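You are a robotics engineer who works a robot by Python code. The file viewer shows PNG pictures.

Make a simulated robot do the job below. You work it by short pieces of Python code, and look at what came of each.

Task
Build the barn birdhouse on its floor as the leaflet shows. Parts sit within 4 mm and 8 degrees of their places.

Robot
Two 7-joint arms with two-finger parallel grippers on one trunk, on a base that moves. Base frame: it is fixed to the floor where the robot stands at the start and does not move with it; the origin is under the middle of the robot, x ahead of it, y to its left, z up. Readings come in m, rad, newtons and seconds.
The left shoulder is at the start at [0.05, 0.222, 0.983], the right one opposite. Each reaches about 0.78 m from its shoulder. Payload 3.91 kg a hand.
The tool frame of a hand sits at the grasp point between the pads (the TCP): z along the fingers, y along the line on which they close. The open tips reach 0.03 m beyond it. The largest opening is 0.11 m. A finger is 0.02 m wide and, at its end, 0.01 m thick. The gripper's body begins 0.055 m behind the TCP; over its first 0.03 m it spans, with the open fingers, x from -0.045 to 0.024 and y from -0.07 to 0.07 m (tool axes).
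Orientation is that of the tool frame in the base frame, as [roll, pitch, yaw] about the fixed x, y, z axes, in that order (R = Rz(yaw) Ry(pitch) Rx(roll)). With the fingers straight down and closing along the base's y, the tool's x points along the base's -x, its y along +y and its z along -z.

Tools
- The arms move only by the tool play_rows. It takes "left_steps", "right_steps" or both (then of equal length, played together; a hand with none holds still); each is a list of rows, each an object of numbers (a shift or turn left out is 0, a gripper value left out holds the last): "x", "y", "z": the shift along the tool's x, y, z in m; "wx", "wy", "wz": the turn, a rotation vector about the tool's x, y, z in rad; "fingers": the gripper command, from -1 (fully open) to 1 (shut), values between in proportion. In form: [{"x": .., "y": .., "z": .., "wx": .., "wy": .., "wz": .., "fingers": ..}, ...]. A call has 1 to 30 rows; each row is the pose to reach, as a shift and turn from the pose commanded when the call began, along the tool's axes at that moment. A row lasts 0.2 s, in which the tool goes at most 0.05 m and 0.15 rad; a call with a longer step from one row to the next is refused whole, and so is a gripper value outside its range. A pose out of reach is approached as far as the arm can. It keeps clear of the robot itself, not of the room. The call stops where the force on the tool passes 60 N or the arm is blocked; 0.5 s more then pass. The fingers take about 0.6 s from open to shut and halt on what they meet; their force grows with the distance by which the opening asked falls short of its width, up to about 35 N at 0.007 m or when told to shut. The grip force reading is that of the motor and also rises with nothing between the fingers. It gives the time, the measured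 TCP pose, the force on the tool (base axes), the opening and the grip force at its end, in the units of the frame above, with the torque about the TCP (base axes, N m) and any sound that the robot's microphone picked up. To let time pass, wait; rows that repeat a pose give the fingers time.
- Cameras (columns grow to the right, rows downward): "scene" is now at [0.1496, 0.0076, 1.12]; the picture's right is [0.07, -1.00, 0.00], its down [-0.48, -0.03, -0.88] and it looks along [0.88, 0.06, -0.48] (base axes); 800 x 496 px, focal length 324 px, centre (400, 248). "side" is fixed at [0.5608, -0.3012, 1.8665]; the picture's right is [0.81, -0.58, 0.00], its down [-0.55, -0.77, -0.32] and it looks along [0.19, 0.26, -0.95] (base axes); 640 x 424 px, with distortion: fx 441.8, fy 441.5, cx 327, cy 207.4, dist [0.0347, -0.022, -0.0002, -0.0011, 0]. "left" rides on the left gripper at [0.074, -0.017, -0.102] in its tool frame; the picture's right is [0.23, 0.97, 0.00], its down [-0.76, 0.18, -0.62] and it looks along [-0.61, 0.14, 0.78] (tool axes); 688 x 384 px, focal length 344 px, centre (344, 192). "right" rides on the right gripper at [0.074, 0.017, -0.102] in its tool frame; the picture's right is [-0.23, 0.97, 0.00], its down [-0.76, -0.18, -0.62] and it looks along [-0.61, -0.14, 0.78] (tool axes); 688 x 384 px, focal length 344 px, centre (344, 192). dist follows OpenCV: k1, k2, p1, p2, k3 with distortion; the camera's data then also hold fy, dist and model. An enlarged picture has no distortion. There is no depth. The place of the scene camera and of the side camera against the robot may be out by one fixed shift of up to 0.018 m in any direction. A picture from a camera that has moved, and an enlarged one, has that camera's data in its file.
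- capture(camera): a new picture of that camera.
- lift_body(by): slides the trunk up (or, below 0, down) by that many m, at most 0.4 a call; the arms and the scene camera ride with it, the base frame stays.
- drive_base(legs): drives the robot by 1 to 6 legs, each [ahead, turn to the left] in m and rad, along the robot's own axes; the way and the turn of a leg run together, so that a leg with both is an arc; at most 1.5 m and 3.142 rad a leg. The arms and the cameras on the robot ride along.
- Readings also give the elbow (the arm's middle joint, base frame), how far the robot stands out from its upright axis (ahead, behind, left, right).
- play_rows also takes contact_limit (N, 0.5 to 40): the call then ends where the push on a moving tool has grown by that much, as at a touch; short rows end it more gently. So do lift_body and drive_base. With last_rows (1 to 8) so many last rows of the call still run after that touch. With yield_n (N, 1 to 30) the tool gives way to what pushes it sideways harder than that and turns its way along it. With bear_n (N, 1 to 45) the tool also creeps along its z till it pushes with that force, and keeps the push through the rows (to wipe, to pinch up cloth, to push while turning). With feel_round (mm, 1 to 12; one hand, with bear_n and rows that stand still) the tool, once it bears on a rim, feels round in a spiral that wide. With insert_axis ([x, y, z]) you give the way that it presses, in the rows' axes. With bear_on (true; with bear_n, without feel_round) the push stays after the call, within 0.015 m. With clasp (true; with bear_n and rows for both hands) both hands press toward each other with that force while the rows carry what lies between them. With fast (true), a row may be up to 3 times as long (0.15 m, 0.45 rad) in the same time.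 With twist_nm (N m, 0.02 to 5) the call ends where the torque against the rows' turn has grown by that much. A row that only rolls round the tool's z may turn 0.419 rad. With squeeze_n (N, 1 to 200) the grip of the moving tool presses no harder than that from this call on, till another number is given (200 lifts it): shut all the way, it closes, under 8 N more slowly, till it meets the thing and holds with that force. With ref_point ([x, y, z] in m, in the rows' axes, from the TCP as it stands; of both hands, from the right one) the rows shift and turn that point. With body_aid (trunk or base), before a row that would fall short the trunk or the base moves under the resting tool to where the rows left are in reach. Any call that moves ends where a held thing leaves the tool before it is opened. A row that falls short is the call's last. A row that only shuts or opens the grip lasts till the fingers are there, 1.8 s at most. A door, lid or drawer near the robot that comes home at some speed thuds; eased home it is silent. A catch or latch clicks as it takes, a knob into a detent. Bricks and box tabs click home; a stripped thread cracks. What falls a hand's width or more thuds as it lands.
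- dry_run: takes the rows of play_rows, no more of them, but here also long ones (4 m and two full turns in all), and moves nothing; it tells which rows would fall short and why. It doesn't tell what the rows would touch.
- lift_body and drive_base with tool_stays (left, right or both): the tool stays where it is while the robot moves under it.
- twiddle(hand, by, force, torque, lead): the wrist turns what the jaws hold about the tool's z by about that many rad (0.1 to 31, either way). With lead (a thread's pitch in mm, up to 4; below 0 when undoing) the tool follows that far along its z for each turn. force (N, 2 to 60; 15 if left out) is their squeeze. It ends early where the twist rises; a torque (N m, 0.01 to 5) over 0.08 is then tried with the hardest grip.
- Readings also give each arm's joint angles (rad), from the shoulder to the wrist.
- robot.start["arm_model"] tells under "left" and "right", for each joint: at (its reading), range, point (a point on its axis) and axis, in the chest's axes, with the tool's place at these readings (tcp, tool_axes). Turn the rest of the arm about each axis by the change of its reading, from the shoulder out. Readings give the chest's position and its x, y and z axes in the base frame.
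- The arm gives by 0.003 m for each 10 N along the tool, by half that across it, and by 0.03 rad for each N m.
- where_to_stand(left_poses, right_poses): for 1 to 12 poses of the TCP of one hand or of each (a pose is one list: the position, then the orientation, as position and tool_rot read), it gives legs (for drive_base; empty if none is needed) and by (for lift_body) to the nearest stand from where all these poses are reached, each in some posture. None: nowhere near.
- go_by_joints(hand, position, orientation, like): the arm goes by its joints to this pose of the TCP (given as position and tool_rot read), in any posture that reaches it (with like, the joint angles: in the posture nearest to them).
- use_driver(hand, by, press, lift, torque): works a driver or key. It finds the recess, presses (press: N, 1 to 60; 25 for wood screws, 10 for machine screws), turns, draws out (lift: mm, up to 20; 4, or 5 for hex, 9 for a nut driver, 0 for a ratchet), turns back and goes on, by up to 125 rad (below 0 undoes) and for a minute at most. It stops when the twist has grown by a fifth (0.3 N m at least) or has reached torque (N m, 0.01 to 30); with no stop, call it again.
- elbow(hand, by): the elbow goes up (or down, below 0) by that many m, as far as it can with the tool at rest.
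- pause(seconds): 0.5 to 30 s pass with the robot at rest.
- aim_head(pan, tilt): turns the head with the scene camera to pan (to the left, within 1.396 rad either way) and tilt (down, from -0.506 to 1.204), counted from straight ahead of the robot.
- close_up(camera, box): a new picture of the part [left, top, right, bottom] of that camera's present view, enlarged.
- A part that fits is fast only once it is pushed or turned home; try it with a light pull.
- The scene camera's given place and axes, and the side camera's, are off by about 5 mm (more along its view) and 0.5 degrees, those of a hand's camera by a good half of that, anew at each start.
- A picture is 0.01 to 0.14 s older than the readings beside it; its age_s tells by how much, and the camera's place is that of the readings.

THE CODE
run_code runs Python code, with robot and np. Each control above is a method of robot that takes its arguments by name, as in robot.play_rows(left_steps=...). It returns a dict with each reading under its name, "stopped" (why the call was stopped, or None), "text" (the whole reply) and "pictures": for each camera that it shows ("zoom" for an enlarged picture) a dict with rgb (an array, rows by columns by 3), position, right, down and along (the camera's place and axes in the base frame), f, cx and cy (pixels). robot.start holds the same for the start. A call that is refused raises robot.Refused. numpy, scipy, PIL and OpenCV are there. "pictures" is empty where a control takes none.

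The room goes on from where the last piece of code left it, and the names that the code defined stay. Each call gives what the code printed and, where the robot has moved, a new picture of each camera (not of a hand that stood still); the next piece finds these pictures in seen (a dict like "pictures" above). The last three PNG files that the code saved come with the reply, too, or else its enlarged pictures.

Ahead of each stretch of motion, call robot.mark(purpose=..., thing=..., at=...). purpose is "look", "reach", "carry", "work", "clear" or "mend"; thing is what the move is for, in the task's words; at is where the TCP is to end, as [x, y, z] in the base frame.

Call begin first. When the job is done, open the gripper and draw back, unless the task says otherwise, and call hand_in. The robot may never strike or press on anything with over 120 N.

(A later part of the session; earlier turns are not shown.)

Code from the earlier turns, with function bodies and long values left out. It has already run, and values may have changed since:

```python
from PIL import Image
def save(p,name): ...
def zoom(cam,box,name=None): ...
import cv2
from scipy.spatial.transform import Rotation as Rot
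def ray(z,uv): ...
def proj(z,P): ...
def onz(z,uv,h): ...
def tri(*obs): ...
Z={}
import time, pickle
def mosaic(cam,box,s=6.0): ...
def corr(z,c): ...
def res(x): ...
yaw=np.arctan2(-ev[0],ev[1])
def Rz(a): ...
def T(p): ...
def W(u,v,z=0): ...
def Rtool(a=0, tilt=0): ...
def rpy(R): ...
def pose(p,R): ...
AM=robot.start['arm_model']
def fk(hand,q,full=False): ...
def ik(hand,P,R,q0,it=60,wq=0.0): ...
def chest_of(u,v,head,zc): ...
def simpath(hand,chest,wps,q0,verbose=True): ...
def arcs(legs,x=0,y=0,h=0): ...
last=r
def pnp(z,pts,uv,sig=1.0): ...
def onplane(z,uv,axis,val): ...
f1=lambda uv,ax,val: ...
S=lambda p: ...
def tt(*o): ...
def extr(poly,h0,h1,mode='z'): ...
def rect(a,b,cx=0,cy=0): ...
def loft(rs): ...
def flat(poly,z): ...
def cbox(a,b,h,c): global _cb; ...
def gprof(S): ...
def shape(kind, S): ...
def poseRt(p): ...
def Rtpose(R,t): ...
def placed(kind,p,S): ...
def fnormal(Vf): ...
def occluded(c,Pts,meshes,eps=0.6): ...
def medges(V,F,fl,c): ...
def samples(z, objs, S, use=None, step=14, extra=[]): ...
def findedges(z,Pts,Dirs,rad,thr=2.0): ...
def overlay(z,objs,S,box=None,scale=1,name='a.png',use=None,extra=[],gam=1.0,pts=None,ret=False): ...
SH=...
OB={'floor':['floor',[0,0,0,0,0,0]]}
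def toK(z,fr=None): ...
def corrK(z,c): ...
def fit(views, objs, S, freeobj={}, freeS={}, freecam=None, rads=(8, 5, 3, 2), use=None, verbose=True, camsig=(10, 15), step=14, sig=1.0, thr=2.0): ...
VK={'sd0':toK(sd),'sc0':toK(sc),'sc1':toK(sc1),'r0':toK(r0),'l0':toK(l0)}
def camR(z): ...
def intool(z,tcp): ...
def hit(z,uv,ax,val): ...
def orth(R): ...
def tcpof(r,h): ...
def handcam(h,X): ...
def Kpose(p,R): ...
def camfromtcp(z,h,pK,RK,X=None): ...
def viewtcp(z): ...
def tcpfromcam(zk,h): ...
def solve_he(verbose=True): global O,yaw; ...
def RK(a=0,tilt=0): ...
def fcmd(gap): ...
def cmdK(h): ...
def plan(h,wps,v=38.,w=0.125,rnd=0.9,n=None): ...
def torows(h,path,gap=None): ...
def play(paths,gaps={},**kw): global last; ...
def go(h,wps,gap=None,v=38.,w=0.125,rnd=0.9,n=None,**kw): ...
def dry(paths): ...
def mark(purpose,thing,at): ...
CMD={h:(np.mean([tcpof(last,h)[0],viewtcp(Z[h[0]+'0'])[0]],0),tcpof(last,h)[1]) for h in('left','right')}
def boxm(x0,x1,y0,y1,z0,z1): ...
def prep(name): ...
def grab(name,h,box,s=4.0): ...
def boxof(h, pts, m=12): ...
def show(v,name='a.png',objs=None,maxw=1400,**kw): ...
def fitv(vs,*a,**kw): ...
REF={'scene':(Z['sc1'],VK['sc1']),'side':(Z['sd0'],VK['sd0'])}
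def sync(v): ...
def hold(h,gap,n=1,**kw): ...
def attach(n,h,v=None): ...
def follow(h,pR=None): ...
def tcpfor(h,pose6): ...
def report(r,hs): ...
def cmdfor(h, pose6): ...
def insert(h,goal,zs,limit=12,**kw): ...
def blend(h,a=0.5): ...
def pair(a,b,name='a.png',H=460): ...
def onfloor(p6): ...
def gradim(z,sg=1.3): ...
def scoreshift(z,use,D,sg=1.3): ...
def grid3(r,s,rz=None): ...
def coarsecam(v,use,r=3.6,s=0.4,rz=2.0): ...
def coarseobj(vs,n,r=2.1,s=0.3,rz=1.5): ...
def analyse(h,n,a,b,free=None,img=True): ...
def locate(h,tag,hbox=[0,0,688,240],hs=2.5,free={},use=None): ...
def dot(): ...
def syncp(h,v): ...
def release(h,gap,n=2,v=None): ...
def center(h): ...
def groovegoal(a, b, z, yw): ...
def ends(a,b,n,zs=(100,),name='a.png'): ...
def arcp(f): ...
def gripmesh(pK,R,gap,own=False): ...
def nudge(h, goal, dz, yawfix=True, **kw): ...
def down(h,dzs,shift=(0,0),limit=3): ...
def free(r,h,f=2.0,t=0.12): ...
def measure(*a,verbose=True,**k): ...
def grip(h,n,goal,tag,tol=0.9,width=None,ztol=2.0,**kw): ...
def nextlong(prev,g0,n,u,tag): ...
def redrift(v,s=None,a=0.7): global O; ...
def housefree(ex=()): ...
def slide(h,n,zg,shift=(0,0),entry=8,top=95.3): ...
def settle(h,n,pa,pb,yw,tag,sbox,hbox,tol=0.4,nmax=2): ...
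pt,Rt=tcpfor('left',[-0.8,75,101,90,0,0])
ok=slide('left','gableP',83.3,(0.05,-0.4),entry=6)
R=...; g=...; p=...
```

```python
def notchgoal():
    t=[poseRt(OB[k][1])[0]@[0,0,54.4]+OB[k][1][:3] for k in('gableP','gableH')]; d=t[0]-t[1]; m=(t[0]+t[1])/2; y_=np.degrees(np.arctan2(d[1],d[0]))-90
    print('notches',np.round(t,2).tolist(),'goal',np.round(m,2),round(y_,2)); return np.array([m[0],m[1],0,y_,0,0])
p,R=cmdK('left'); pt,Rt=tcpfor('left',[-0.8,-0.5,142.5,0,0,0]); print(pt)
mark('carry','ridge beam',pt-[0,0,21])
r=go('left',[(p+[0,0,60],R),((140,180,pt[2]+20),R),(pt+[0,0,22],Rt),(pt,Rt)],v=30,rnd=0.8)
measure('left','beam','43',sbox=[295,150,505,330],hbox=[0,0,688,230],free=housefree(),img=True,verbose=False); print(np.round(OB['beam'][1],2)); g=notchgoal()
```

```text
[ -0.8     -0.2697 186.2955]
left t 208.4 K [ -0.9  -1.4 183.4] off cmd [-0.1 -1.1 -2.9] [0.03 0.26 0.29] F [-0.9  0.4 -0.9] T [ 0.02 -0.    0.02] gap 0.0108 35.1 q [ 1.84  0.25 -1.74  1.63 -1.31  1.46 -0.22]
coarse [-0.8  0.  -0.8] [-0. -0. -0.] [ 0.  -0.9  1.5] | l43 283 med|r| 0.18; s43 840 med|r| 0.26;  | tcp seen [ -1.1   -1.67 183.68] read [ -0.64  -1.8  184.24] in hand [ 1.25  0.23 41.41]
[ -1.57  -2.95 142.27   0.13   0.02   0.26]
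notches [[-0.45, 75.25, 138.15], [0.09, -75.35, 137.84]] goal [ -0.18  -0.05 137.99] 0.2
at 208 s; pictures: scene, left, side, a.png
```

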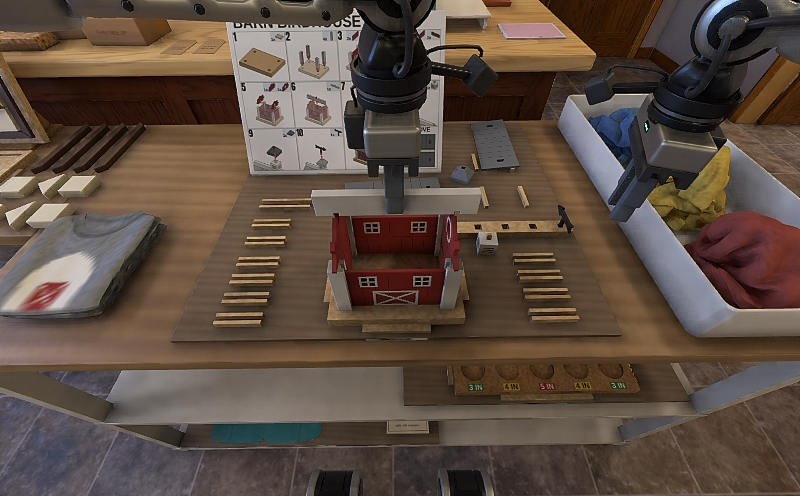

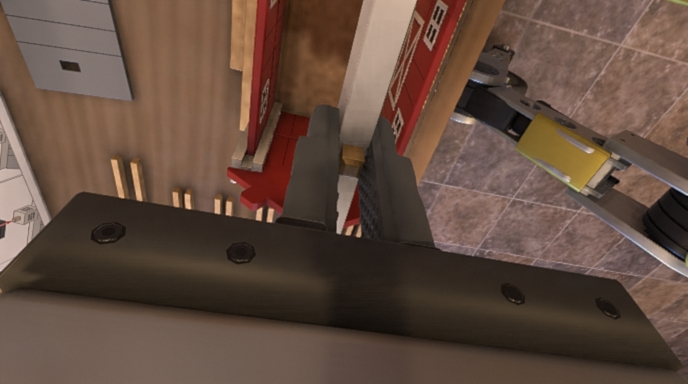

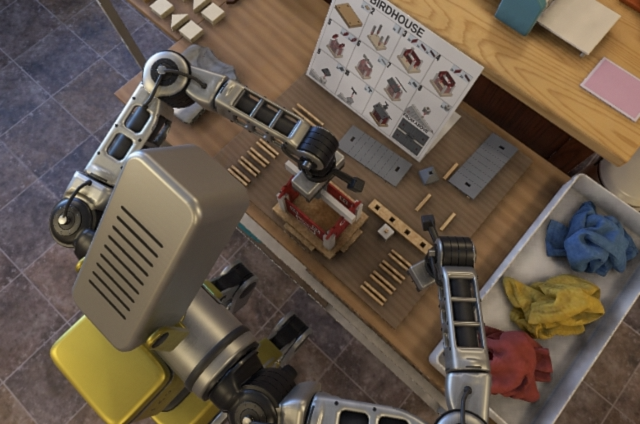

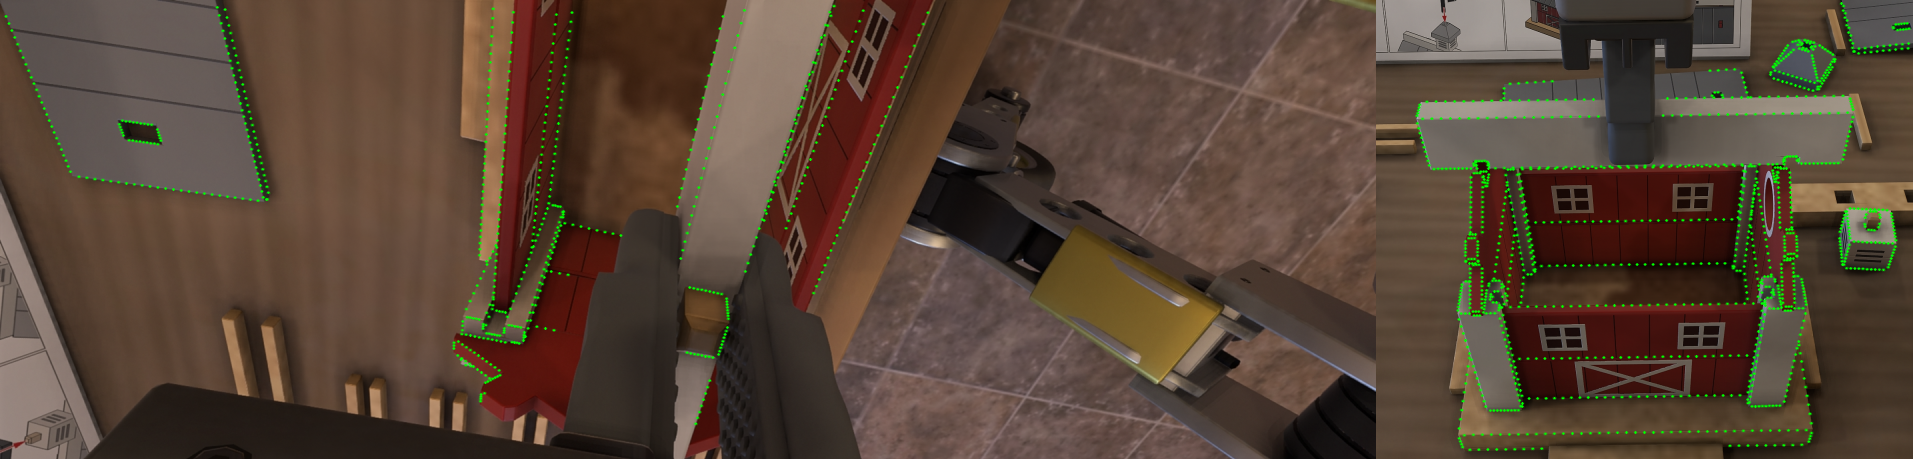

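```python
nudge('left',g,-2.3)
measure('left','beam','44',sbox=[295,170,505,330],hbox=[0,0,620,230],free=housefree(),img=False,verbose=False,cal=False); print(np.round(OB['beam'][1],2)); g=notchgoal()
def crops(v,pts,r=50,f=4,ov=False):
    uv=proj(VK[v],pts).astype(int)
    if ov: return [show(v,box=(u-r,w-r,u+r,w+r),ret=True,scale=f) for u,w in uv]
    return [cv2.resize(Z[v]['rgb'][max(0,w-r):w+r,max(0,u-r):u+r],(2*r*f,2*r*f),interpolation=cv2.INTER_CUBIC) for u,w in uv]
Image.fromarray(np.concatenate(crops('s44',[[-6,75,138],[-6,-75,138]]),1)).save('a.png')
```

```text
left t 208.8 K [  2.2   2.5 181.5] off cmd [ 1.6 -0.2 -2.5] [0.03 0.26 0.29] F [ 0.8 -0.8 -0.3] T [-0.02 -0.01  0.  ] gap 0.0108 35.2 q [ 1.84  0.26 -1.74  1.63 -1.31  1.46 -0.23]
coarse [-1.2 -0.8  0.4] [-0. -0. -0.] [0. 0. 0.] | l44 282 med|r| 0.16; s44 792 med|r| 0.26;  | tcp seen [  0.91   1.75 181.61] read [  1.69   2.3  181.24] in hand [ 1.36  0.22 41.25]
[  0.5    0.34 140.36   0.11  -0.02   0.24]
notches [[-0.41, 75.36, 138.05], [0.08, -75.34, 137.85]] goal [ -0.17   0.01 137.95] 0.19
at 209 s; pictures: scene, left, side, a.png
```

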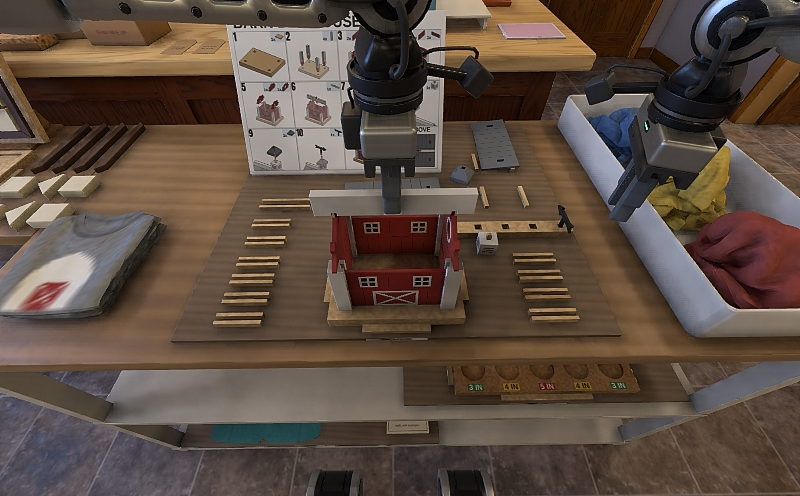

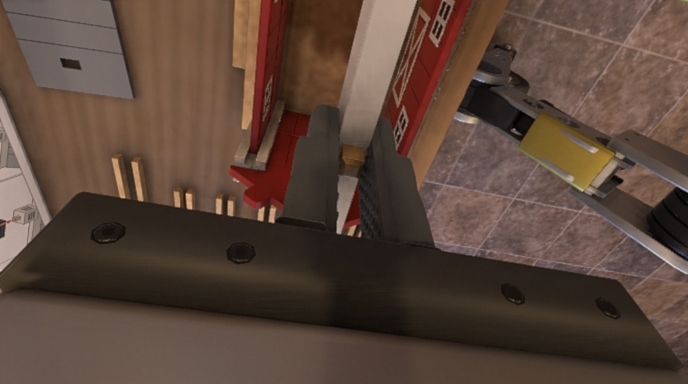

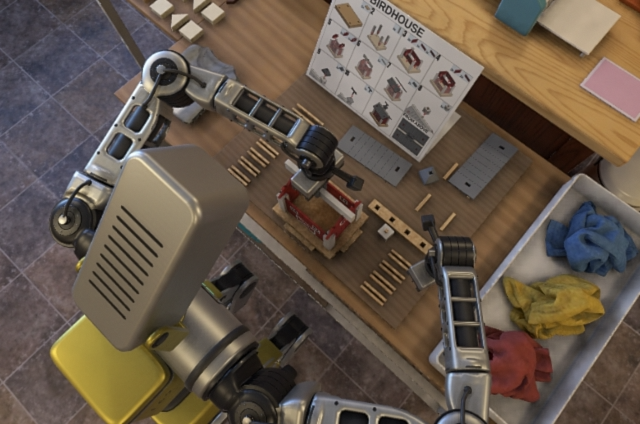

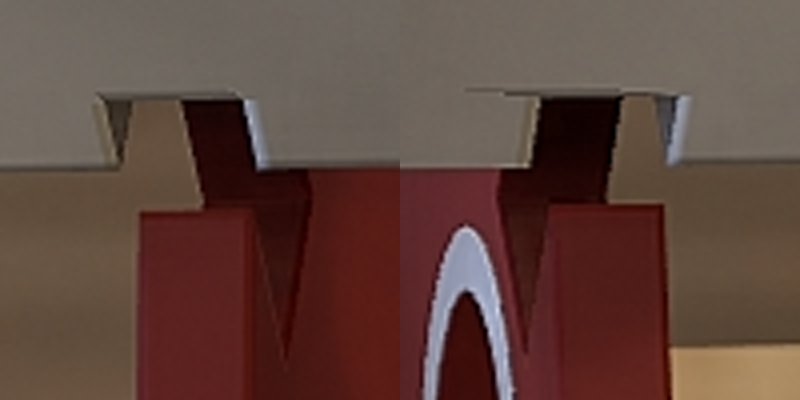

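```python
CMD['left']=(W(*tcpfromcam(VK['l44'],'left')[0]),CMD['left'][1])
r=down('left',[2,4.5,6.5,8,10,12],(-0.6,-0.3),2.5)
if free(r,'left'):
    r=down('left',[2,4,5.5],limit=2.5)
    if free(r,'left'): r=down('left',[1.5,4],limit=8)
measure('left','beam','45',sbox=[295,170,505,330],hbox=[0,0,620,230],free=housefree(),img=False,verbose=False,cal=False); print(np.round(OB['beam'][1],2)); g=notchgoal()
Image.fromarray(np.concatenate(crops('s45',[[-6,75,135],[-6,-75,135]],70,3),1)).save('a.png')
```

```text
left t 210.5 K [  1.7   3.1 173.6] off cmd [1.4 1.6 4. ] [0.14 0.15 0.29] F [ 0.4 -0.6  0.9] T [ 0.05 -0.02  0.02] gap 0.0108 35.1 q [ 1.83  0.26 -1.75  1.63 -1.32  1.45 -0.23]
  stopped: stopped in row 6 (left hand): the force on the tool changed by as much as was asked; the commanded pose now lies on the row's line, as far along as the tool got ["stopped in row 6 (left hand): the force on the tool changed by as much as was asked; the commanded pose now lies on the row's line, as far along as the tool got"]
coarse [-1.2 -1.2  0. ] [-0.3 -0.  -0. ] [ 0.  -0.3  0. ] | l45 283 med|r| 0.14; s45 744 med|r| 0.24;  | tcp seen [  1.04   2.27 174.23] read [  2.02   3.21 174.52] in hand [ 1.49  0.22 41.15]
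[  0.7    0.8  133.08   0.1   -0.     0.19]
notches [[-0.57, 75.38, 137.97], [0.6, -75.0, 137.91]] goal [  0.02   0.19 137.94] 0.45
at 211 s; pictures: scene, left, side, a.png
```

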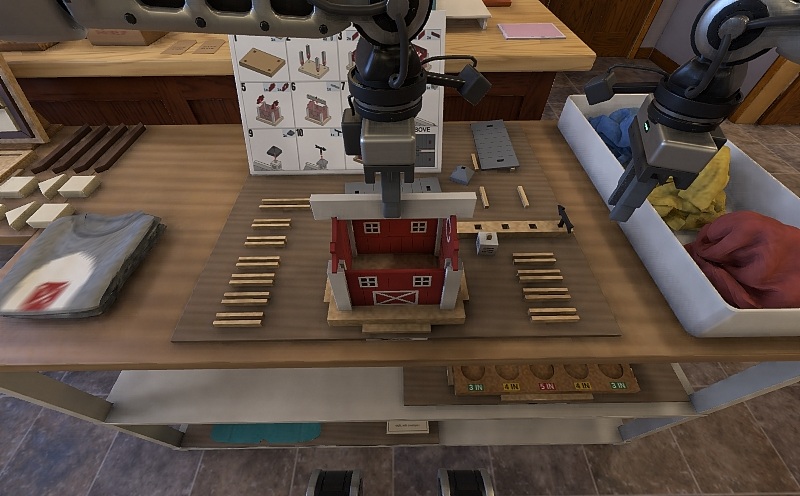

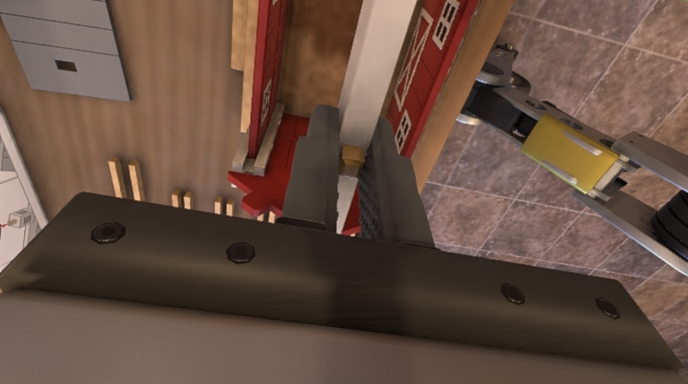

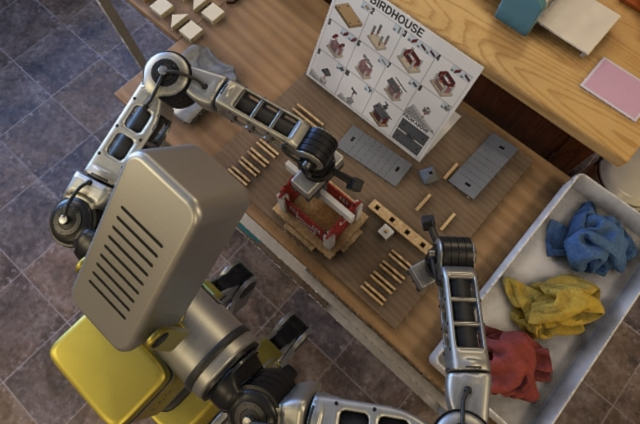

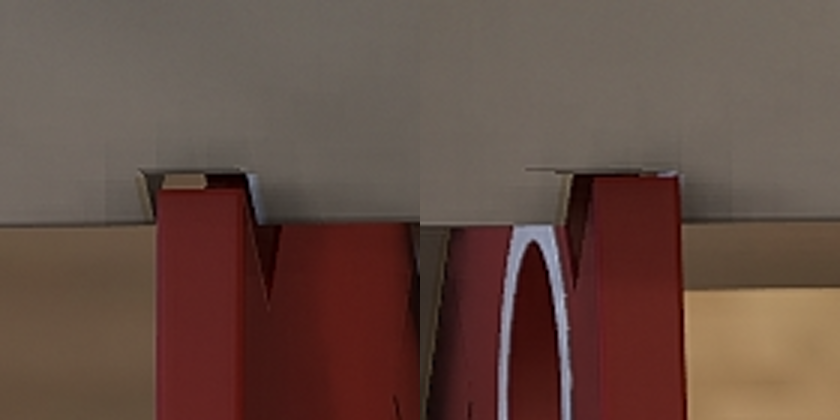

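```python
pc,Rc=cmdK('left'); Rn=Rz(np.radians(0.2))@Rc; sh=np.array([-1.15,-0.6,0])
r=play({'left':[(pc+sh+[0,0,0.8],Rn),(pc+sh+[0,0,0.3],Rn)]+[(pc+sh-[0,0,d],Rn) for d in(1.5,3.5,5.5)]},contact_limit=2.5)
measure('left','beam','46',sbox=[295,170,505,330],hbox=[0,0,620,230],free=housefree(),img=False,verbose=False,cal=False); print(np.round(OB['beam'][1],2)); g=notchgoal()
Image.fromarray(np.concatenate(crops('s46',[[-6,75,135],[-6,-75,135]],70,3),1)).save('a.png')
```

```text
left t 211.8 K [ -0.    1.5 168.6] off cmd [-0.6 -1.   0.5] [-0.12  0.11 -0.2 ] F [-0.5 -0.4 -0.5] T [ 0.04 -0.01  0.04] gap 0.0108 35.1 q [ 1.82  0.26 -1.76  1.64 -1.33  1.44 -0.22]
coarse [-0.8 -0.4  0. ] [-0. -0. -0.] [0. 0. 0.] | l46 284 med|r| 0.14; s46 740 med|r| 0.23;  | tcp seen [ -0.17   1.72 169.44] read [  0.62   2.37 169.24] in hand [ 1.45  0.23 41.06]
[ -0.59   0.19 128.38   0.16  -0.01   0.33]
notches [[-0.6, 75.48, 137.98], [-0.0, -75.04, 137.85]] goal [ -0.3    0.22 137.92] 0.23
at 212 s; pictures: scene, left, side, a.png
```

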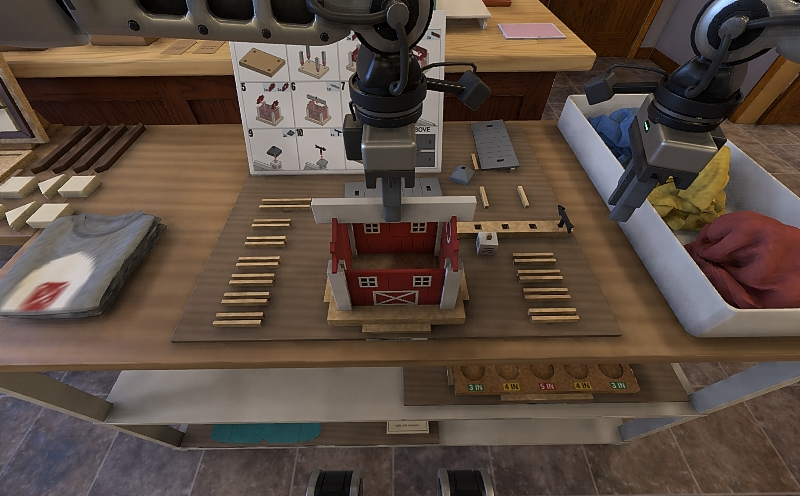

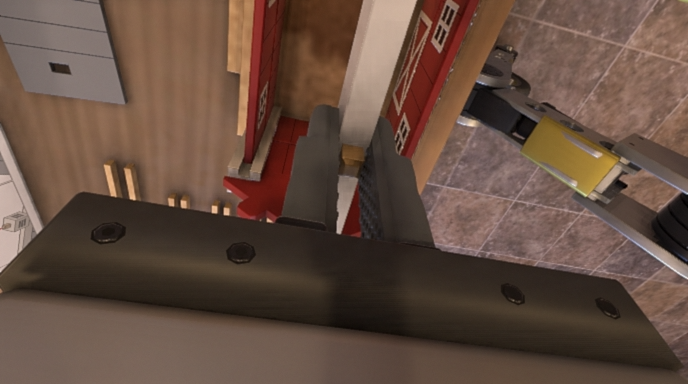

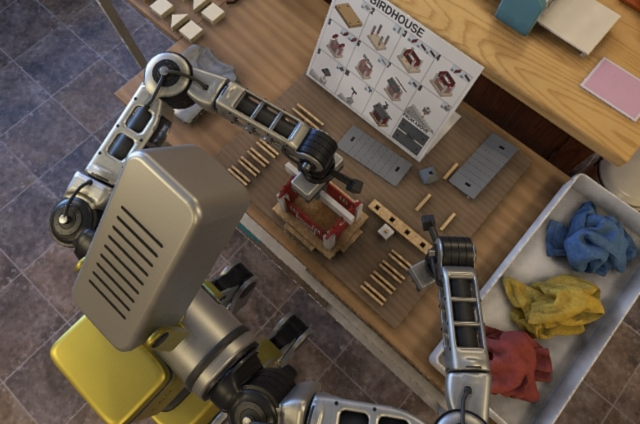

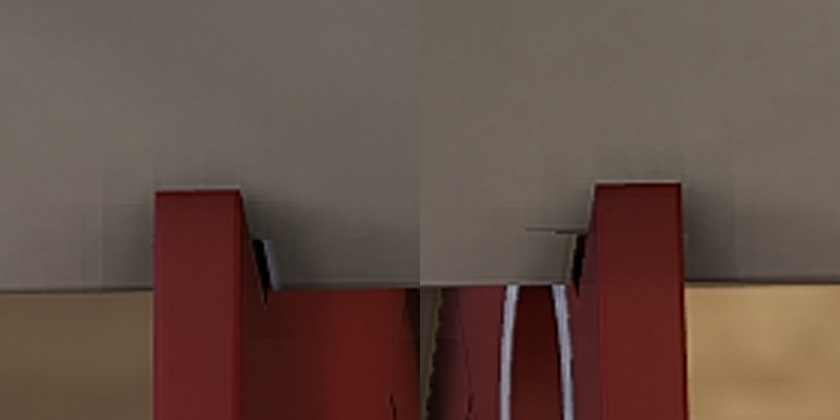

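```python
r=down('left',[2,4,6.5,9.5],limit=7)
measure('left','beam','47',sbox=[295,170,505,330],hbox=[0,0,620,230],free=housefree(),img=False,verbose=False,cal=False); print(np.round(OB['beam'][1],2)); g=notchgoal(); dot()
# knees, for the next stand
zs=dict(REF['scene'][1]); zs.update(f=324,cx=400,cy=248)
zl=camfromtcp({'f':344,'cx':344,'cy':192},'left',*tcpfromcam(VK['l21'],'left'))
for h_ in(-150,-200,-250,-300): print(h_,np.round(hit(zs,(309,474),2,h_)),np.round(hit(zs,(335,468),2,h_)),np.round(hit(zs,(491,474),2,h_)),'hand',np.round(hit(zl,(416,90),2,h_)))
print(last['text'][-400:])
```

```text
left t 212.9 K [ -0.4   2.1 163.2] off cmd [-1.  -0.4  4.6] [-0.11 -0.   -0.2 ] F [-0.6 -0.7  3.5] T [ 0.    0.01 -0.02] gap 0.0108 35.4 q [ 1.81  0.26 -1.76  1.64 -1.35  1.43 -0.22]
coarse [-0.4 -0.8 -0.4] [ 0.3  0.3 -0. ] [0. 0. 0.] | l47 293 med|r| 0.13; s47 748 med|r| 0.24;  | tcp seen [ -0.9    1.72 162.55] read [ -0.52   2.09 163.21] in hand [ 1.48  0.24 41.01]
[ -1.25   0.18 121.54   0.13   0.02   0.25]
notches [[-1.22, 75.35, 137.89], [-0.56, -75.19, 137.79]] goal [ -0.89   0.08 137.84] 0.25
-150 [-244.  130. -150.] [-237.   93. -150.] [-248. -134. -150.] hand [-155.   71. -150.]
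-200 [-239.  142. -200.] [-232.  102. -200.] [-243. -146. -200.] hand [-171.   88. -200.]
-250 [-234.  154. -250.] [-226.  111. -250.] [-238. -157. -250.] hand [-186.  105. -250.]
-300 [-230.  166. -300.] [-221.  119. -300.] [-234. -168. -300.] hand [-201.  123. -300.]
0.52]
right_elbow: [0.6478, -0.5056, 1.1591]
left joints allow a turn about the tool's z of: [2.793, -3.665]
trunk travel left (down, up): [-0.333, 0.149]
robot x, y, heading: [0.3463, -0.0964, 0.205]
stands out: [0.504, 0.293, 0.338, 0.536]
chest position: [0.3477, -0.0944, 1.0916]
chest axes: [[0.9787, 0.2052, 0.0004], [-0.2052, 0.9787, 0.0], [-0.0004, -0.0001, 1.0]]
head pan, tilt: [0.0, 0.869]
at 213 s; pictures: scene, left, side, a.png
```

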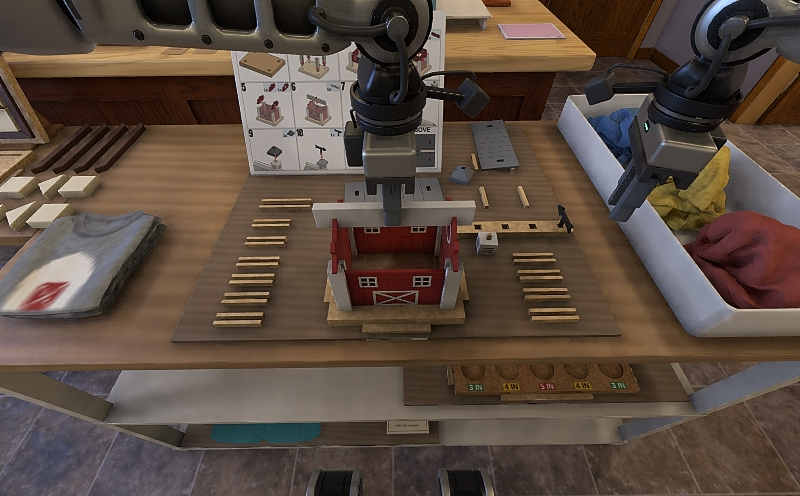

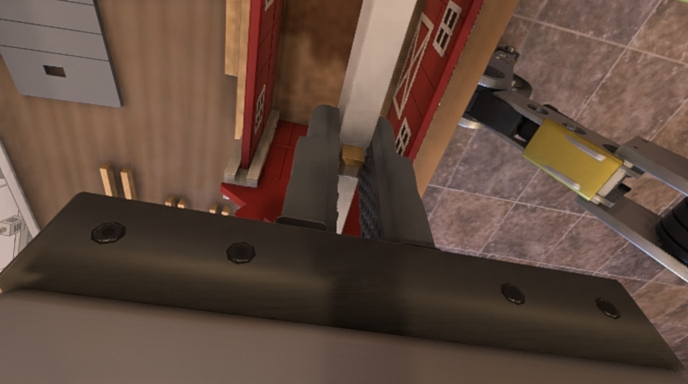

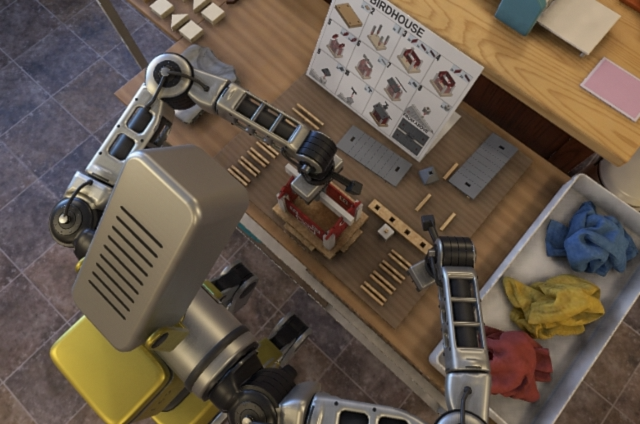

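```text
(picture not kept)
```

```python
def roofpose(side,n0=0.,dl=0.,ds=0.,uc=-0.3,vc=0.1,yw=0.15):
    # side -1 front, +1 back; n0: height of the holes' middle (underside) over the slope; dl: extra steepness (deg); ds: shift down the slope
    t=np.radians(35); d=np.array([-np.cos(t),0,-np.sin(t)]); n=np.array([-np.sin(t),0,np.cos(t)])
    hole=np.array([-SH['gnw']/2,0,137.9])+d*(SH['gpeg']+ds)+n*n0
    R=Rot.from_euler('y',-(35+dl),degrees=True).as_matrix(); o=hole-R@[SH['rho'],0,0]
    Q=Rz(np.radians(yw+(0 if side<0 else 180))); return Rtpose(Q@R,Q@o+[uc,vc,0])
def grasp(p6,y,a,depth=4.0):
    R,t=poseRt(np.array(p6,float)); return t+R@[0,y,5-depth+29.3],R@RK(a)
TG={'pickB':grasp(OB['panelB'][1],-45,90),'back':grasp(roofpose(1,6,7),-45,90),'backup':grasp(roofpose(1,40,7),-45,90),
    'pickA':grasp(OB['panelA'][1],0,-90),'front':grasp(roofpose(-1,6,7),0,-90),'frontup':grasp(roofpose(-1,40,7),0,-90),
    'cap':(np.array([275.7,-144.7,11]),RK(-28.7)),'cupola':(np.array([71.6,-159,20]),RK(-94.6)),'top':(np.array([0,0,215.]),RK(-90)),'vane':(np.array([110,-300,38.]),RK(0)),'vtop':(np.array([0,0,265.]),RK(-90))}
for k_,(p_,R_) in TG.items(): print(k_,np.round(p_),'wrist',np.round(p_-190*R_[:,2]))
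rng=np.random.default_rng(0); lo,hi=np.array(AM['right']['range']).T
def best(hand,ch,p_,R_,n=6):
    c,Rc=ch; out=(-9,None)
    for i in range(n):
        q0=np.array([1.8,0.5,-2.0,1.4,-1.3,1.2,0])+rng.normal(0,1,7)*[0.5,0.5,0.5,0.3,0.7,0.2,1.3]*(i>0)
        q,e=ik(hand,Rc.T@(W(*p_)-c),Rc.T@Rz(yaw)@R_,np.clip(q0,lo,hi),it=40)
        m=np.minimum(q-lo-[0,0,0,0.25,0,0,0],hi-q).min() if e<1e-3 else -1-e
        if m>out[0]: out=(m,q)
    return out
t0=time.time()
for u0,v0,hd,zc in [(-420,0,45,1.2),(-420,-60,45,1.2),(-420,-60,55,1.18),(-420,0,60,1.2),(-400,-40,45,1.2),(-400,-40,35,1.18),(-420,-100,45,1.22)]:
    ch=chest_of(u0,v0,hd,zc); print((u0,v0,hd,zc),{k_:round(best('right',ch,*v_)[0],2) for k_,v_ in TG.items()})
print(time.time()-t0)
print(robot.where_to_stand(right_poses=[pose(W(*p_),Rz(yaw)@R_) for p_,R_ in TG.values()])['text'])
```

```text
pickB [ 353. -231.   15.] wrist [ 353. -207.  203.]
back [ 64.  45. 140.] wrist [191.  46. 282.]
backup [ 84.  45. 168.] wrist [211.  46. 309.]
pickA [224.   5.  10.] wrist [224.   5. 200.]
front [-65.  -0. 140.] wrist [-192.   -0.  282.]
frontup [-84.  -0. 168.] wrist [-212.   -0.  309.]
cap [ 276. -145.   11.] wrist [ 276. -145.  201.]
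cupola [  72. -159.   20.] wrist [  72. -159.  210.]
top [  0.   0. 215.] wrist [  0.   0. 405.]
vane [ 110. -300.   38.] wrist [ 110. -300.  228.]
vtop [  0.   0. 265.] wrist [  0.   0. 455.]
(-420, 0, 45, 1.2) {'pickB': np.float64(-1.04), 'back': np.float64(0.53), 'backup': np.float64(0.44), 'pickA': np.float64(0.64), 'front': np.float64(-1.02), 'frontup': np.float64(-1.04), 'cap': np.float64(0.52), 'cupola': np.float64(0.62), 'top': np.float64(0.15), 'vane': np.float64(0.36), 'vtop': np.float64(0.15)}
(-420, -60, 45, 1.2) {'pickB': np.float64(-1.03), 'back': np.float64(0.52), 'backup': np.float64(0.43), 'pickA': np.float64(0.65), 'front': np.float64(0.07), 'frontup': np.float64(0.0), 'cap': np.float64(0.51), 'cupola': np.float64(0.61), 'top': np.float64(0.28), 'vane': np.float64(0.27), 'vtop': np.float64(0.28)}
(-420, -60, 55, 1.18) {'pickB': np.float64(-1.02), 'back': np.float64(0.55), 'backup': np.float64(0.45), 'pickA': np.float64(0.92), 'front': np.float64(-1.02), 'frontup': np.float64(-1.03), 'cap': np.float64(0.28), 'cupola': np.float64(0.5), 'top': np.float64(0.14), 'vane': np.float64(0.48), 'vtop': np.float64(0.15)}
(-420, 0, 60, 1.2) {'pickB': np.float64(-1.04), 'back': np.float64(0.55), 'backup': np.float64(0.46), 'pickA': np.float64(0.4), 'front': np.float64(-1.05), 'frontup': np.float64(-1.07), 'cap': np.float64(0.65), 'cupola': np.float64(0.58), 'top': np.float64(-1.0), 'vane': np.float64(0.55), 'vtop': np.float64(-1.0)}
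(-400, -40, 45, 1.2) {'pickB': np.float64(-1.02), 'back': np.float64(0.58), 'backup': np.float64(0.49), 'pickA': np.float64(0.52), 'front': np.float64(0.01), 'frontup': np.float64(-1.01), 'cap': np.float64(0.69), 'cupola': np.float64(0.54), 'top': np.float64(0.17), 'vane': np.float64(0.54), 'vtop': np.float64(0.17)}
(-400, -40, 35, 1.18) {'pickB': np.float64(-1.05), 'back': np.float64(0.48), 'backup': np.float64(0.38), 'pickA': np.float64(0.55), 'front': np.float64(0.06), 'frontup': np.float64(0.0), 'cap': np.float64(0.55), 'cupola': np.float64(0.58), 'top': np.float64(0.32), 'vane': np.float64(0.63), 'vtop': np.float64(0.33)}
(-420, -100, 45, 1.22) {'pickB': np.float64(-1.06), 'back': np.float64(0.51), 'backup': np.float64(0.46), 'pickA': np.float64(0.4), 'front': np.float64(0.2), 'frontup': np.float64(0.17), 'cap': np.float64(0.37), 'cupola': np.float64(0.69), 'top': np.float64(0.39), 'vane': np.float64(0.78), 'vtop': np.float64(0.38)}
4.0788397789001465
legs: None
by: None
at 213 s; pictures: scene, side
```

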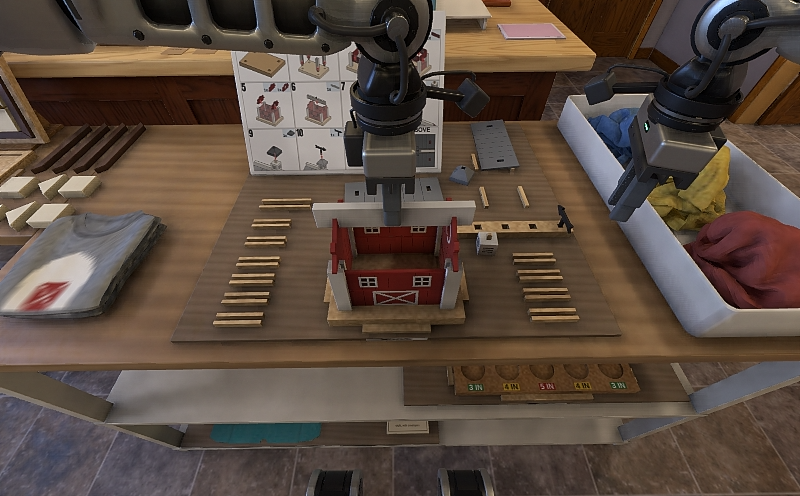

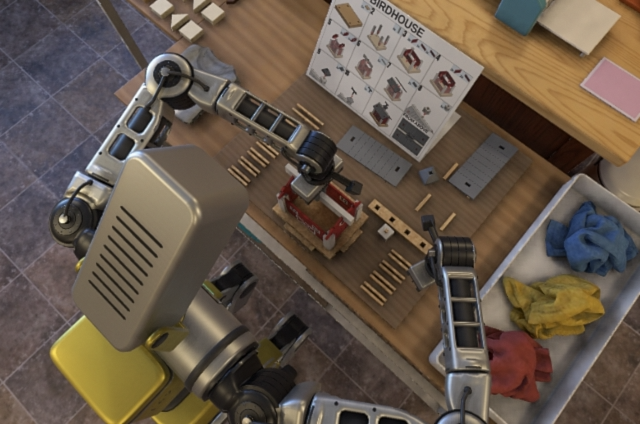

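```python
zt=camfromtcp(Z['r0f'],'right',np.zeros(3),np.eye(3))
print('finger side',[np.round(hit(zt,uv,0,8.6)[1:]-[54.85,0],1).tolist() for uv in [(1251,63),(1262,57),(1276,55),(1303,50),(1325,56),(1345,80),(1400,137),(1450,139),(1467,144),(1560,230),(1712,380)]])
def grasp(p6,y,a,depth=4.0,tau=0):
    R,t=poseRt(np.array(p6,float)); Rt=R@RK(a,tau); return t+R@[0,y,5-depth+9*abs(np.sin(np.radians(tau)))]-29.3*Rt[:,2],Rt
for u0 in(-425,-400):
  for hd in(10,17,25):
    for d in(-45,0,45):
        o=[]
        for zc in(1.09,1.16,1.23):
            ch=chest_of(u0,0,hd,zc); o.append([round(float(best('right',ch,*grasp(p6,d,-90),n=3)[0]),2) for p6 in(OB['panelA'][1],roofpose(-1,6,6),roofpose(-1,35,6))])
        print(u0,hd,d,o)
for u0 in(-425,-400):
  for hd in(45,55):
    for d,tau in((-45,0),(-60,0),(-45,10)):
        o=[]
        for zc in(1.03,1.09,1.16):
            ch=chest_of(u0,0,hd,zc); o.append([round(float(best('right',ch,*grasp(p6,d,90,tau=tau),n=3)[0]),2) for p6 in(OB['panelB'][1],roofpose(1,6,6),roofpose(1,35,6))])
        print(u0,hd,d,tau,o)
```

```text
finger side [[1.3, 32.4], [3.1, 33.5], [4.8, 33.2], [8.3, 32.9], [10.1, 29.8], [9.9, 22.0], [10.1, 5.7], [14.5, 3.2], [15.5, 1.5], [15.9, -17.1], [15.7, -39.9]]
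-425 10 -45 [[-1.02, 0.02, -1.01], [-1.04, 0.1, 0.03], [-1.06, 0.14, 0.16]]
-425 10 0 [[-1.03, 0.15, 0.11], [-1.05, 0.22, 0.16], [-1.09, 0.27, 0.28]]
-425 10 45 [[-1.05, 0.3, 0.26], [-1.07, 0.34, 0.3], [-1.09, 0.36, 0.28]]
-425 17 -45 [[0.24, -1.02, -1.03], [-1.01, 0.02, -1.01], [-1.04, 0.14, 0.08]]
-425 17 0 [[-0.05, 0.06, 0.02], [-1.02, 0.14, 0.08], [-1.05, 0.27, 0.19]]
-425 17 45 [[-1.02, 0.21, 0.17], [-1.03, 0.28, 0.22], [-1.06, 0.3, 0.24]]
-425 25 -45 [[0.58, -1.04, -1.05], [0.39, -1.02, -1.04], [-1.01, 0.03, 0.0]]
-425 25 0 [[0.5, -1.01, -1.02], [0.25, 0.04, -1.0], [-1.02, 0.12, 0.12]]
-425 25 45 [[0.34, 0.11, 0.07], [-1.0, 0.18, 0.13], [-1.03, 0.3, 0.21]]
-400 10 -45 [[0.18, -1.01, -1.02], [-1.01, 0.05, -1.0], [-1.05, 0.2, 0.11]]
-400 10 0 [[-1.0, 0.1, 0.06], [-1.03, 0.18, 0.11], [-1.06, 0.19, 0.23]]
-400 10 45 [[-1.02, 0.25, 0.22], [-1.04, 0.32, 0.26], [-1.07, 0.24, 0.34]]
-400 17 -45 [[0.54, -1.03, -1.04], [0.3, -1.01, -1.02], [-1.02, 0.13, 0.05]]
-400 17 0 [[0.42, 0.02, -1.0], [0.09, 0.1, 0.04], [-1.03, 0.19, 0.17]]
-400 17 45 [[0.2, 0.17, 0.14], [-1.01, 0.24, 0.19], [-1.05, 0.21, 0.26]]
-400 25 -45 [[0.52, -1.05, -1.06], [0.63, -1.03, -1.04], [0.3, 0.06, -1.01]]
-400 25 0 [[0.65, -1.02, -1.03], [0.53, 0.01, -1.01], [0.12, 0.16, 0.09]]
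-400 25 45 [[0.59, 0.07, 0.05], [0.38, 0.15, 0.1], [-1.01, 0.28, 0.22]]
-425 45 -45 0 [[-1.02, 0.22, 0.16], [-1.02, 0.33, 0.27], [-1.04, 0.46, 0.38]]
-425 45 -60 0 [[-1.0, 0.22, 0.14], [-1.01, 0.34, 0.26], [-1.05, 0.48, 0.39]]
-425 45 -45 10 [[0.15, 0.18, 0.02], [0.11, 0.21, 0.13], [-1.0, 0.38, 0.33]]
-425 55 -45 0 [[-1.01, 0.2, 0.09], [-1.02, 0.31, 0.22], [-1.03, 0.48, 0.39]]
-425 55 -60 0 [[0.01, 0.18, 0.1], [-1.0, 0.32, 0.24], [-1.02, 0.49, 0.4]]
-425 55 -45 10 [[0.15, 0.06, 0.07], [0.11, 0.2, 0.18], [0.0, 0.37, 0.29]]
-400 45 -45 0 [[0.05, 0.26, 0.18], [0.0, 0.38, 0.3], [-1.02, 0.51, 0.43]]
-400 45 -60 0 [[0.15, 0.28, 0.2], [0.1, 0.39, 0.31], [-1.0, 0.52, 0.44]]
-400 45 -45 10 [[0.27, 0.15, 0.06], [0.25, 0.32, 0.2], [0.15, 0.39, 0.33]]
-400 55 -45 0 [[0.07, 0.21, 0.12], [0.0, 0.34, 0.26], [-1.01, 0.49, 0.43]]
-400 55 -60 0 [[0.14, 0.26, 0.17], [0.11, 0.38, 0.28], [0.0, 0.53, 0.45]]
-400 55 -45 10 [[0.24, 0.13, 0.04], [0.18, 0.24, 0.16], [0.01, 0.42, 0.33]]
at 213 s; pictures: none, as the robot has not moved
```

```python
print('bar left of B',[np.round(hit(VK['r1'],np.array(uv)/0.8,2,-13),1) for uv in[(1411,218),(1416,202),(1616,173),(1622,182)]])
print('bar (sc1)',[np.round(hit(VK['sc1'],uv,2,-13),1) for uv in[(1870,274),(1890,273),(1897,366),(1915,365),(2109,360),(2134,359)]])
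z0=dict(VK['sc0']); z0.update(f=324,cx=400,cy=248); z1=dict(VK['sc1']); z1.update(f=324,cx=400,cy=248)
def edge(uv0,uv1):
    a=ray(z0,uv0); b=ray(z1,uv1); A=np.array([[a[1][0],-b[1][0]],[a[1][2],-b[1][2]]]); t=np.linalg.solve(A,(b[0]-a[0])[[0,2]]); return np.round(a[0]+a[1]*t[0])
print('mid shelf front edge',edge((400,411),(300,421)),'low shelf',edge((560,470),(300,446)),'top',edge((400,300),(400,362)))
zr=camfromtcp({'f':344,'cx':344,'cy':192},'right',*tcpfromcam(VK['r3'],'right'))
print('right wheel',[np.round(hit(zr,uv,2,h_)) for uv,h_ in[((180,120),-650),((190,140),-650),((205,82),-650),((277,160),-300),((270,172),-300)]])
print('left wheel',[np.round(hit(zl,uv,2,h_)) for uv,h_ in[((518,80),-650),((505,60),-650),((495,42),-650),((445,125),-300)]])
Image.fromarray(np.concatenate([Z['r3']['rgb'][:500,:700],Z['l21']['rgb'][:500,1100:1800]],1)).save('a.png')
```

```text
bar left of B [array([ 291.7, -175.4,  -13. ]), array([ 292.2, -169.9,  -13. ]), array([ 352.4, -174.3,  -13. ]), array([ 355.3, -177.9,  -13. ])]
bar (sc1) [array([ 354.6, -176.3,  -13. ]), array([ 355.1, -184.1,  -13. ]), array([ 295.4, -177.1,  -13. ]), array([ 295.9, -183.7,  -13. ]), array([ 297.5, -255.3,  -13. ]), array([ 297.9, -264.6,  -13. ])]
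mid shelf front edge [-135.   75. -339.] low shelf [-110. -449. -788.] top [-134.   73.  -21.]
right wheel [array([-571., -167., -650.]), array([-576., -230., -650.]), array([-454.,  -85., -650.]), array([-227., -150., -300.]), array([-249., -172., -300.])]
left wheel [array([-563.,  154., -650.]), array([-502.,  115., -650.]), array([-456.,   80., -650.]), array([-274.,  172., -300.])]
at 213 s; pictures: a.png
```

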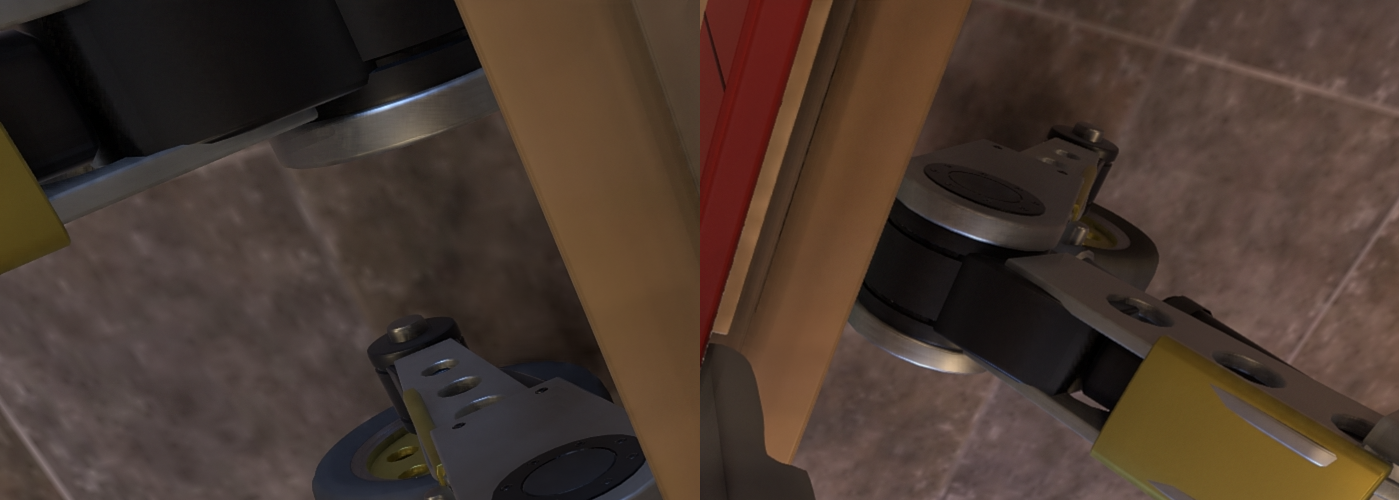

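```python
q0=np.array(last['right_joint angles']); pR=cmdK('right')
def start_q(ch,q):
    # turn the base under the resting tool
    c0=chest_of(-421,-2,0,1.09)
    for f in np.linspace(0,1,12):
        c=c0[0]+(ch[0]-c0[0])*f; Rc=c0[1]@Rot.from_rotvec(Rot.from_matrix(c0[1].T@ch[1]).as_rotvec()*f).as_matrix()
        q,e=ik('right',Rc.T@(W(*pR[0])-c),Rc.T@Rz(yaw)@pR[1],q)
    return q
def wp(nm,pr): return (nm,W(*pr[0]),Rz(yaw)@pr[1])
for hd,zc in((45,1.12),(52,1.12)):
  ch=chest_of(-421,-2,hd,zc); q1=start_q(ch,q0); print('heading',hd,np.round(q1,2))
  for a_,tau in((90,13),(-90,-13)):
    gB=grasp(OB['panelB'][1],-26,a_,tau=tau); print('  a',a_,np.round(gB[0]),np.round(gB[1][:,2],2))
    mid=grasp([200,-100,150,-135,0,0],-26,a_,tau=tau)
    simpath('right',ch,[wp('aboveB',(gB[0]+[-20,0,60],gB[1])),wp('pickB',gB),wp('mid',mid),wp('backup',grasp(roofpose(1,35,6),-26,a_,tau=tau)),wp('back',grasp(roofpose(1,6,6),-26,a_,tau=tau))],q1)
```

```text
heading 45 [ 2.11  2.51 -1.71  2.18 -1.83  1.97 -0.78]
  a 90 [ 365. -231.   16.] [ 0.22 -0.13 -0.97]
aboveB     [ 1.84  1.3  -2.42  0.89 -1.33  1.   -2.77] err 0.0000 0.0000 elbow [  38.2 -257.1  362.9]
pickB      [ 1.37  1.09 -2.24  0.48 -1.    0.92 -3.  ] err 0.0000 0.0000 elbow [  56.3 -201.7  310.3]
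mid        [ 2.36  1.46 -2.38  1.86 -1.71  1.61 -1.21] err 0.0000 0.0000 elbow [  10.3 -301.   376.2]
backup     [ 1.95  0.91 -2.34  1.38 -0.75  1.74 -0.62] err 0.0000 0.0000 elbow [  62.6 -153.4  410.3]
back       [ 1.91  0.92 -2.35  1.45 -0.76  1.66 -0.6 ] err 0.0000 0.0000 elbow [  63.7 -155.4  403.2]
  a -90 [ 365. -231.   16.] [ 0.22 -0.13 -0.97]
aboveB     [ 1.91  1.27 -2.56  0.89 -1.25  0.97  0.36] err 0.0000 0.0000 elbow [  40.2 -252.1  369.9]
pickB      [ 1.42  1.07 -2.4   0.48 -0.86  0.89  0.11] err 0.0000 0.0000 elbow [  58.2 -196.6  314. ]
mid        [ 2.44  1.45 -2.46  1.85 -1.7   1.6   1.93] err 0.0000 0.0000 elbow [  10.  -300.8  379.8]
backup     [ 1.98  0.89 -2.4   1.38 -0.72  1.73  2.5 ] err 0.0000 0.0000 elbow [  61.6 -150.   416.8]
back       [ 1.95  0.9  -2.41  1.45 -0.73  1.64  2.52] err 0.0000 0.0000 elbow [  62.9 -151.6  409.8]
heading 52 [-0.81  2.57 -1.57  2.17  1.22  0.89 -2.93]
  a 90 [ 365. -231.   16.] [ 0.22 -0.13 -0.97]
aboveB     [-0.81  1.97 -0.37  0.97 -0.62  0.72 -3.  ] err 0.0000 0.0000 elbow [  59.7 -197.1  414.9]
pickB      [-1.15  1.91 -0.04  0.86 -0.65  0.66 -3.  ] err 0.0199 0.0199 elbow [  66.3 -195.9  373.9]
mid        [-0.29  2.55 -0.57  1.93 -0.85  0.66 -1.52] err 0.0000 0.0000 elbow [ -25.2 -140.6  578.8]
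backup     [-0.83  2.56 -0.14  1.5  -0.18  1.46 -1.1 ] err 0.0000 0.0000 elbow [ 35.5 -47.2 505.7]
back       [-0.86  2.56 -0.13  1.56 -0.17  1.37 -1.08] err 0.0000 0.0000 elbow [ 38.5 -43.1 499.1]
  a -90 [ 365. -231.   16.] [ 0.22 -0.13 -0.97]
aboveB     [-1.15  2.26 -0.75  0.97  0.46  0.7  -0.4 ] err 0.0000 0.0000 elbow [  76.9 -111.7  412.1]
pickB      [-1.15  1.86  0.09  0.75 -0.9   0.69  0.27] err 0.0760 0.0760 elbow [  62.7 -206.9  369.1]
mid        [-0.26  2.52 -0.56  1.93 -0.91  0.69  1.66] err 0.0000 0.0000 elbow [ -23.6 -151.   575.3]
backup     [-0.82  2.53 -0.11  1.5  -0.21  1.46  2.08] err 0.0000 0.0000 elbow [ 38.4 -55.  503.3]
back       [-0.85  2.53 -0.1   1.57 -0.21  1.37  2.09] err 0.0000 0.0000 elbow [ 41.4 -51.1 496.8]
at 213 s; pictures: none, as the robot has not moved
```

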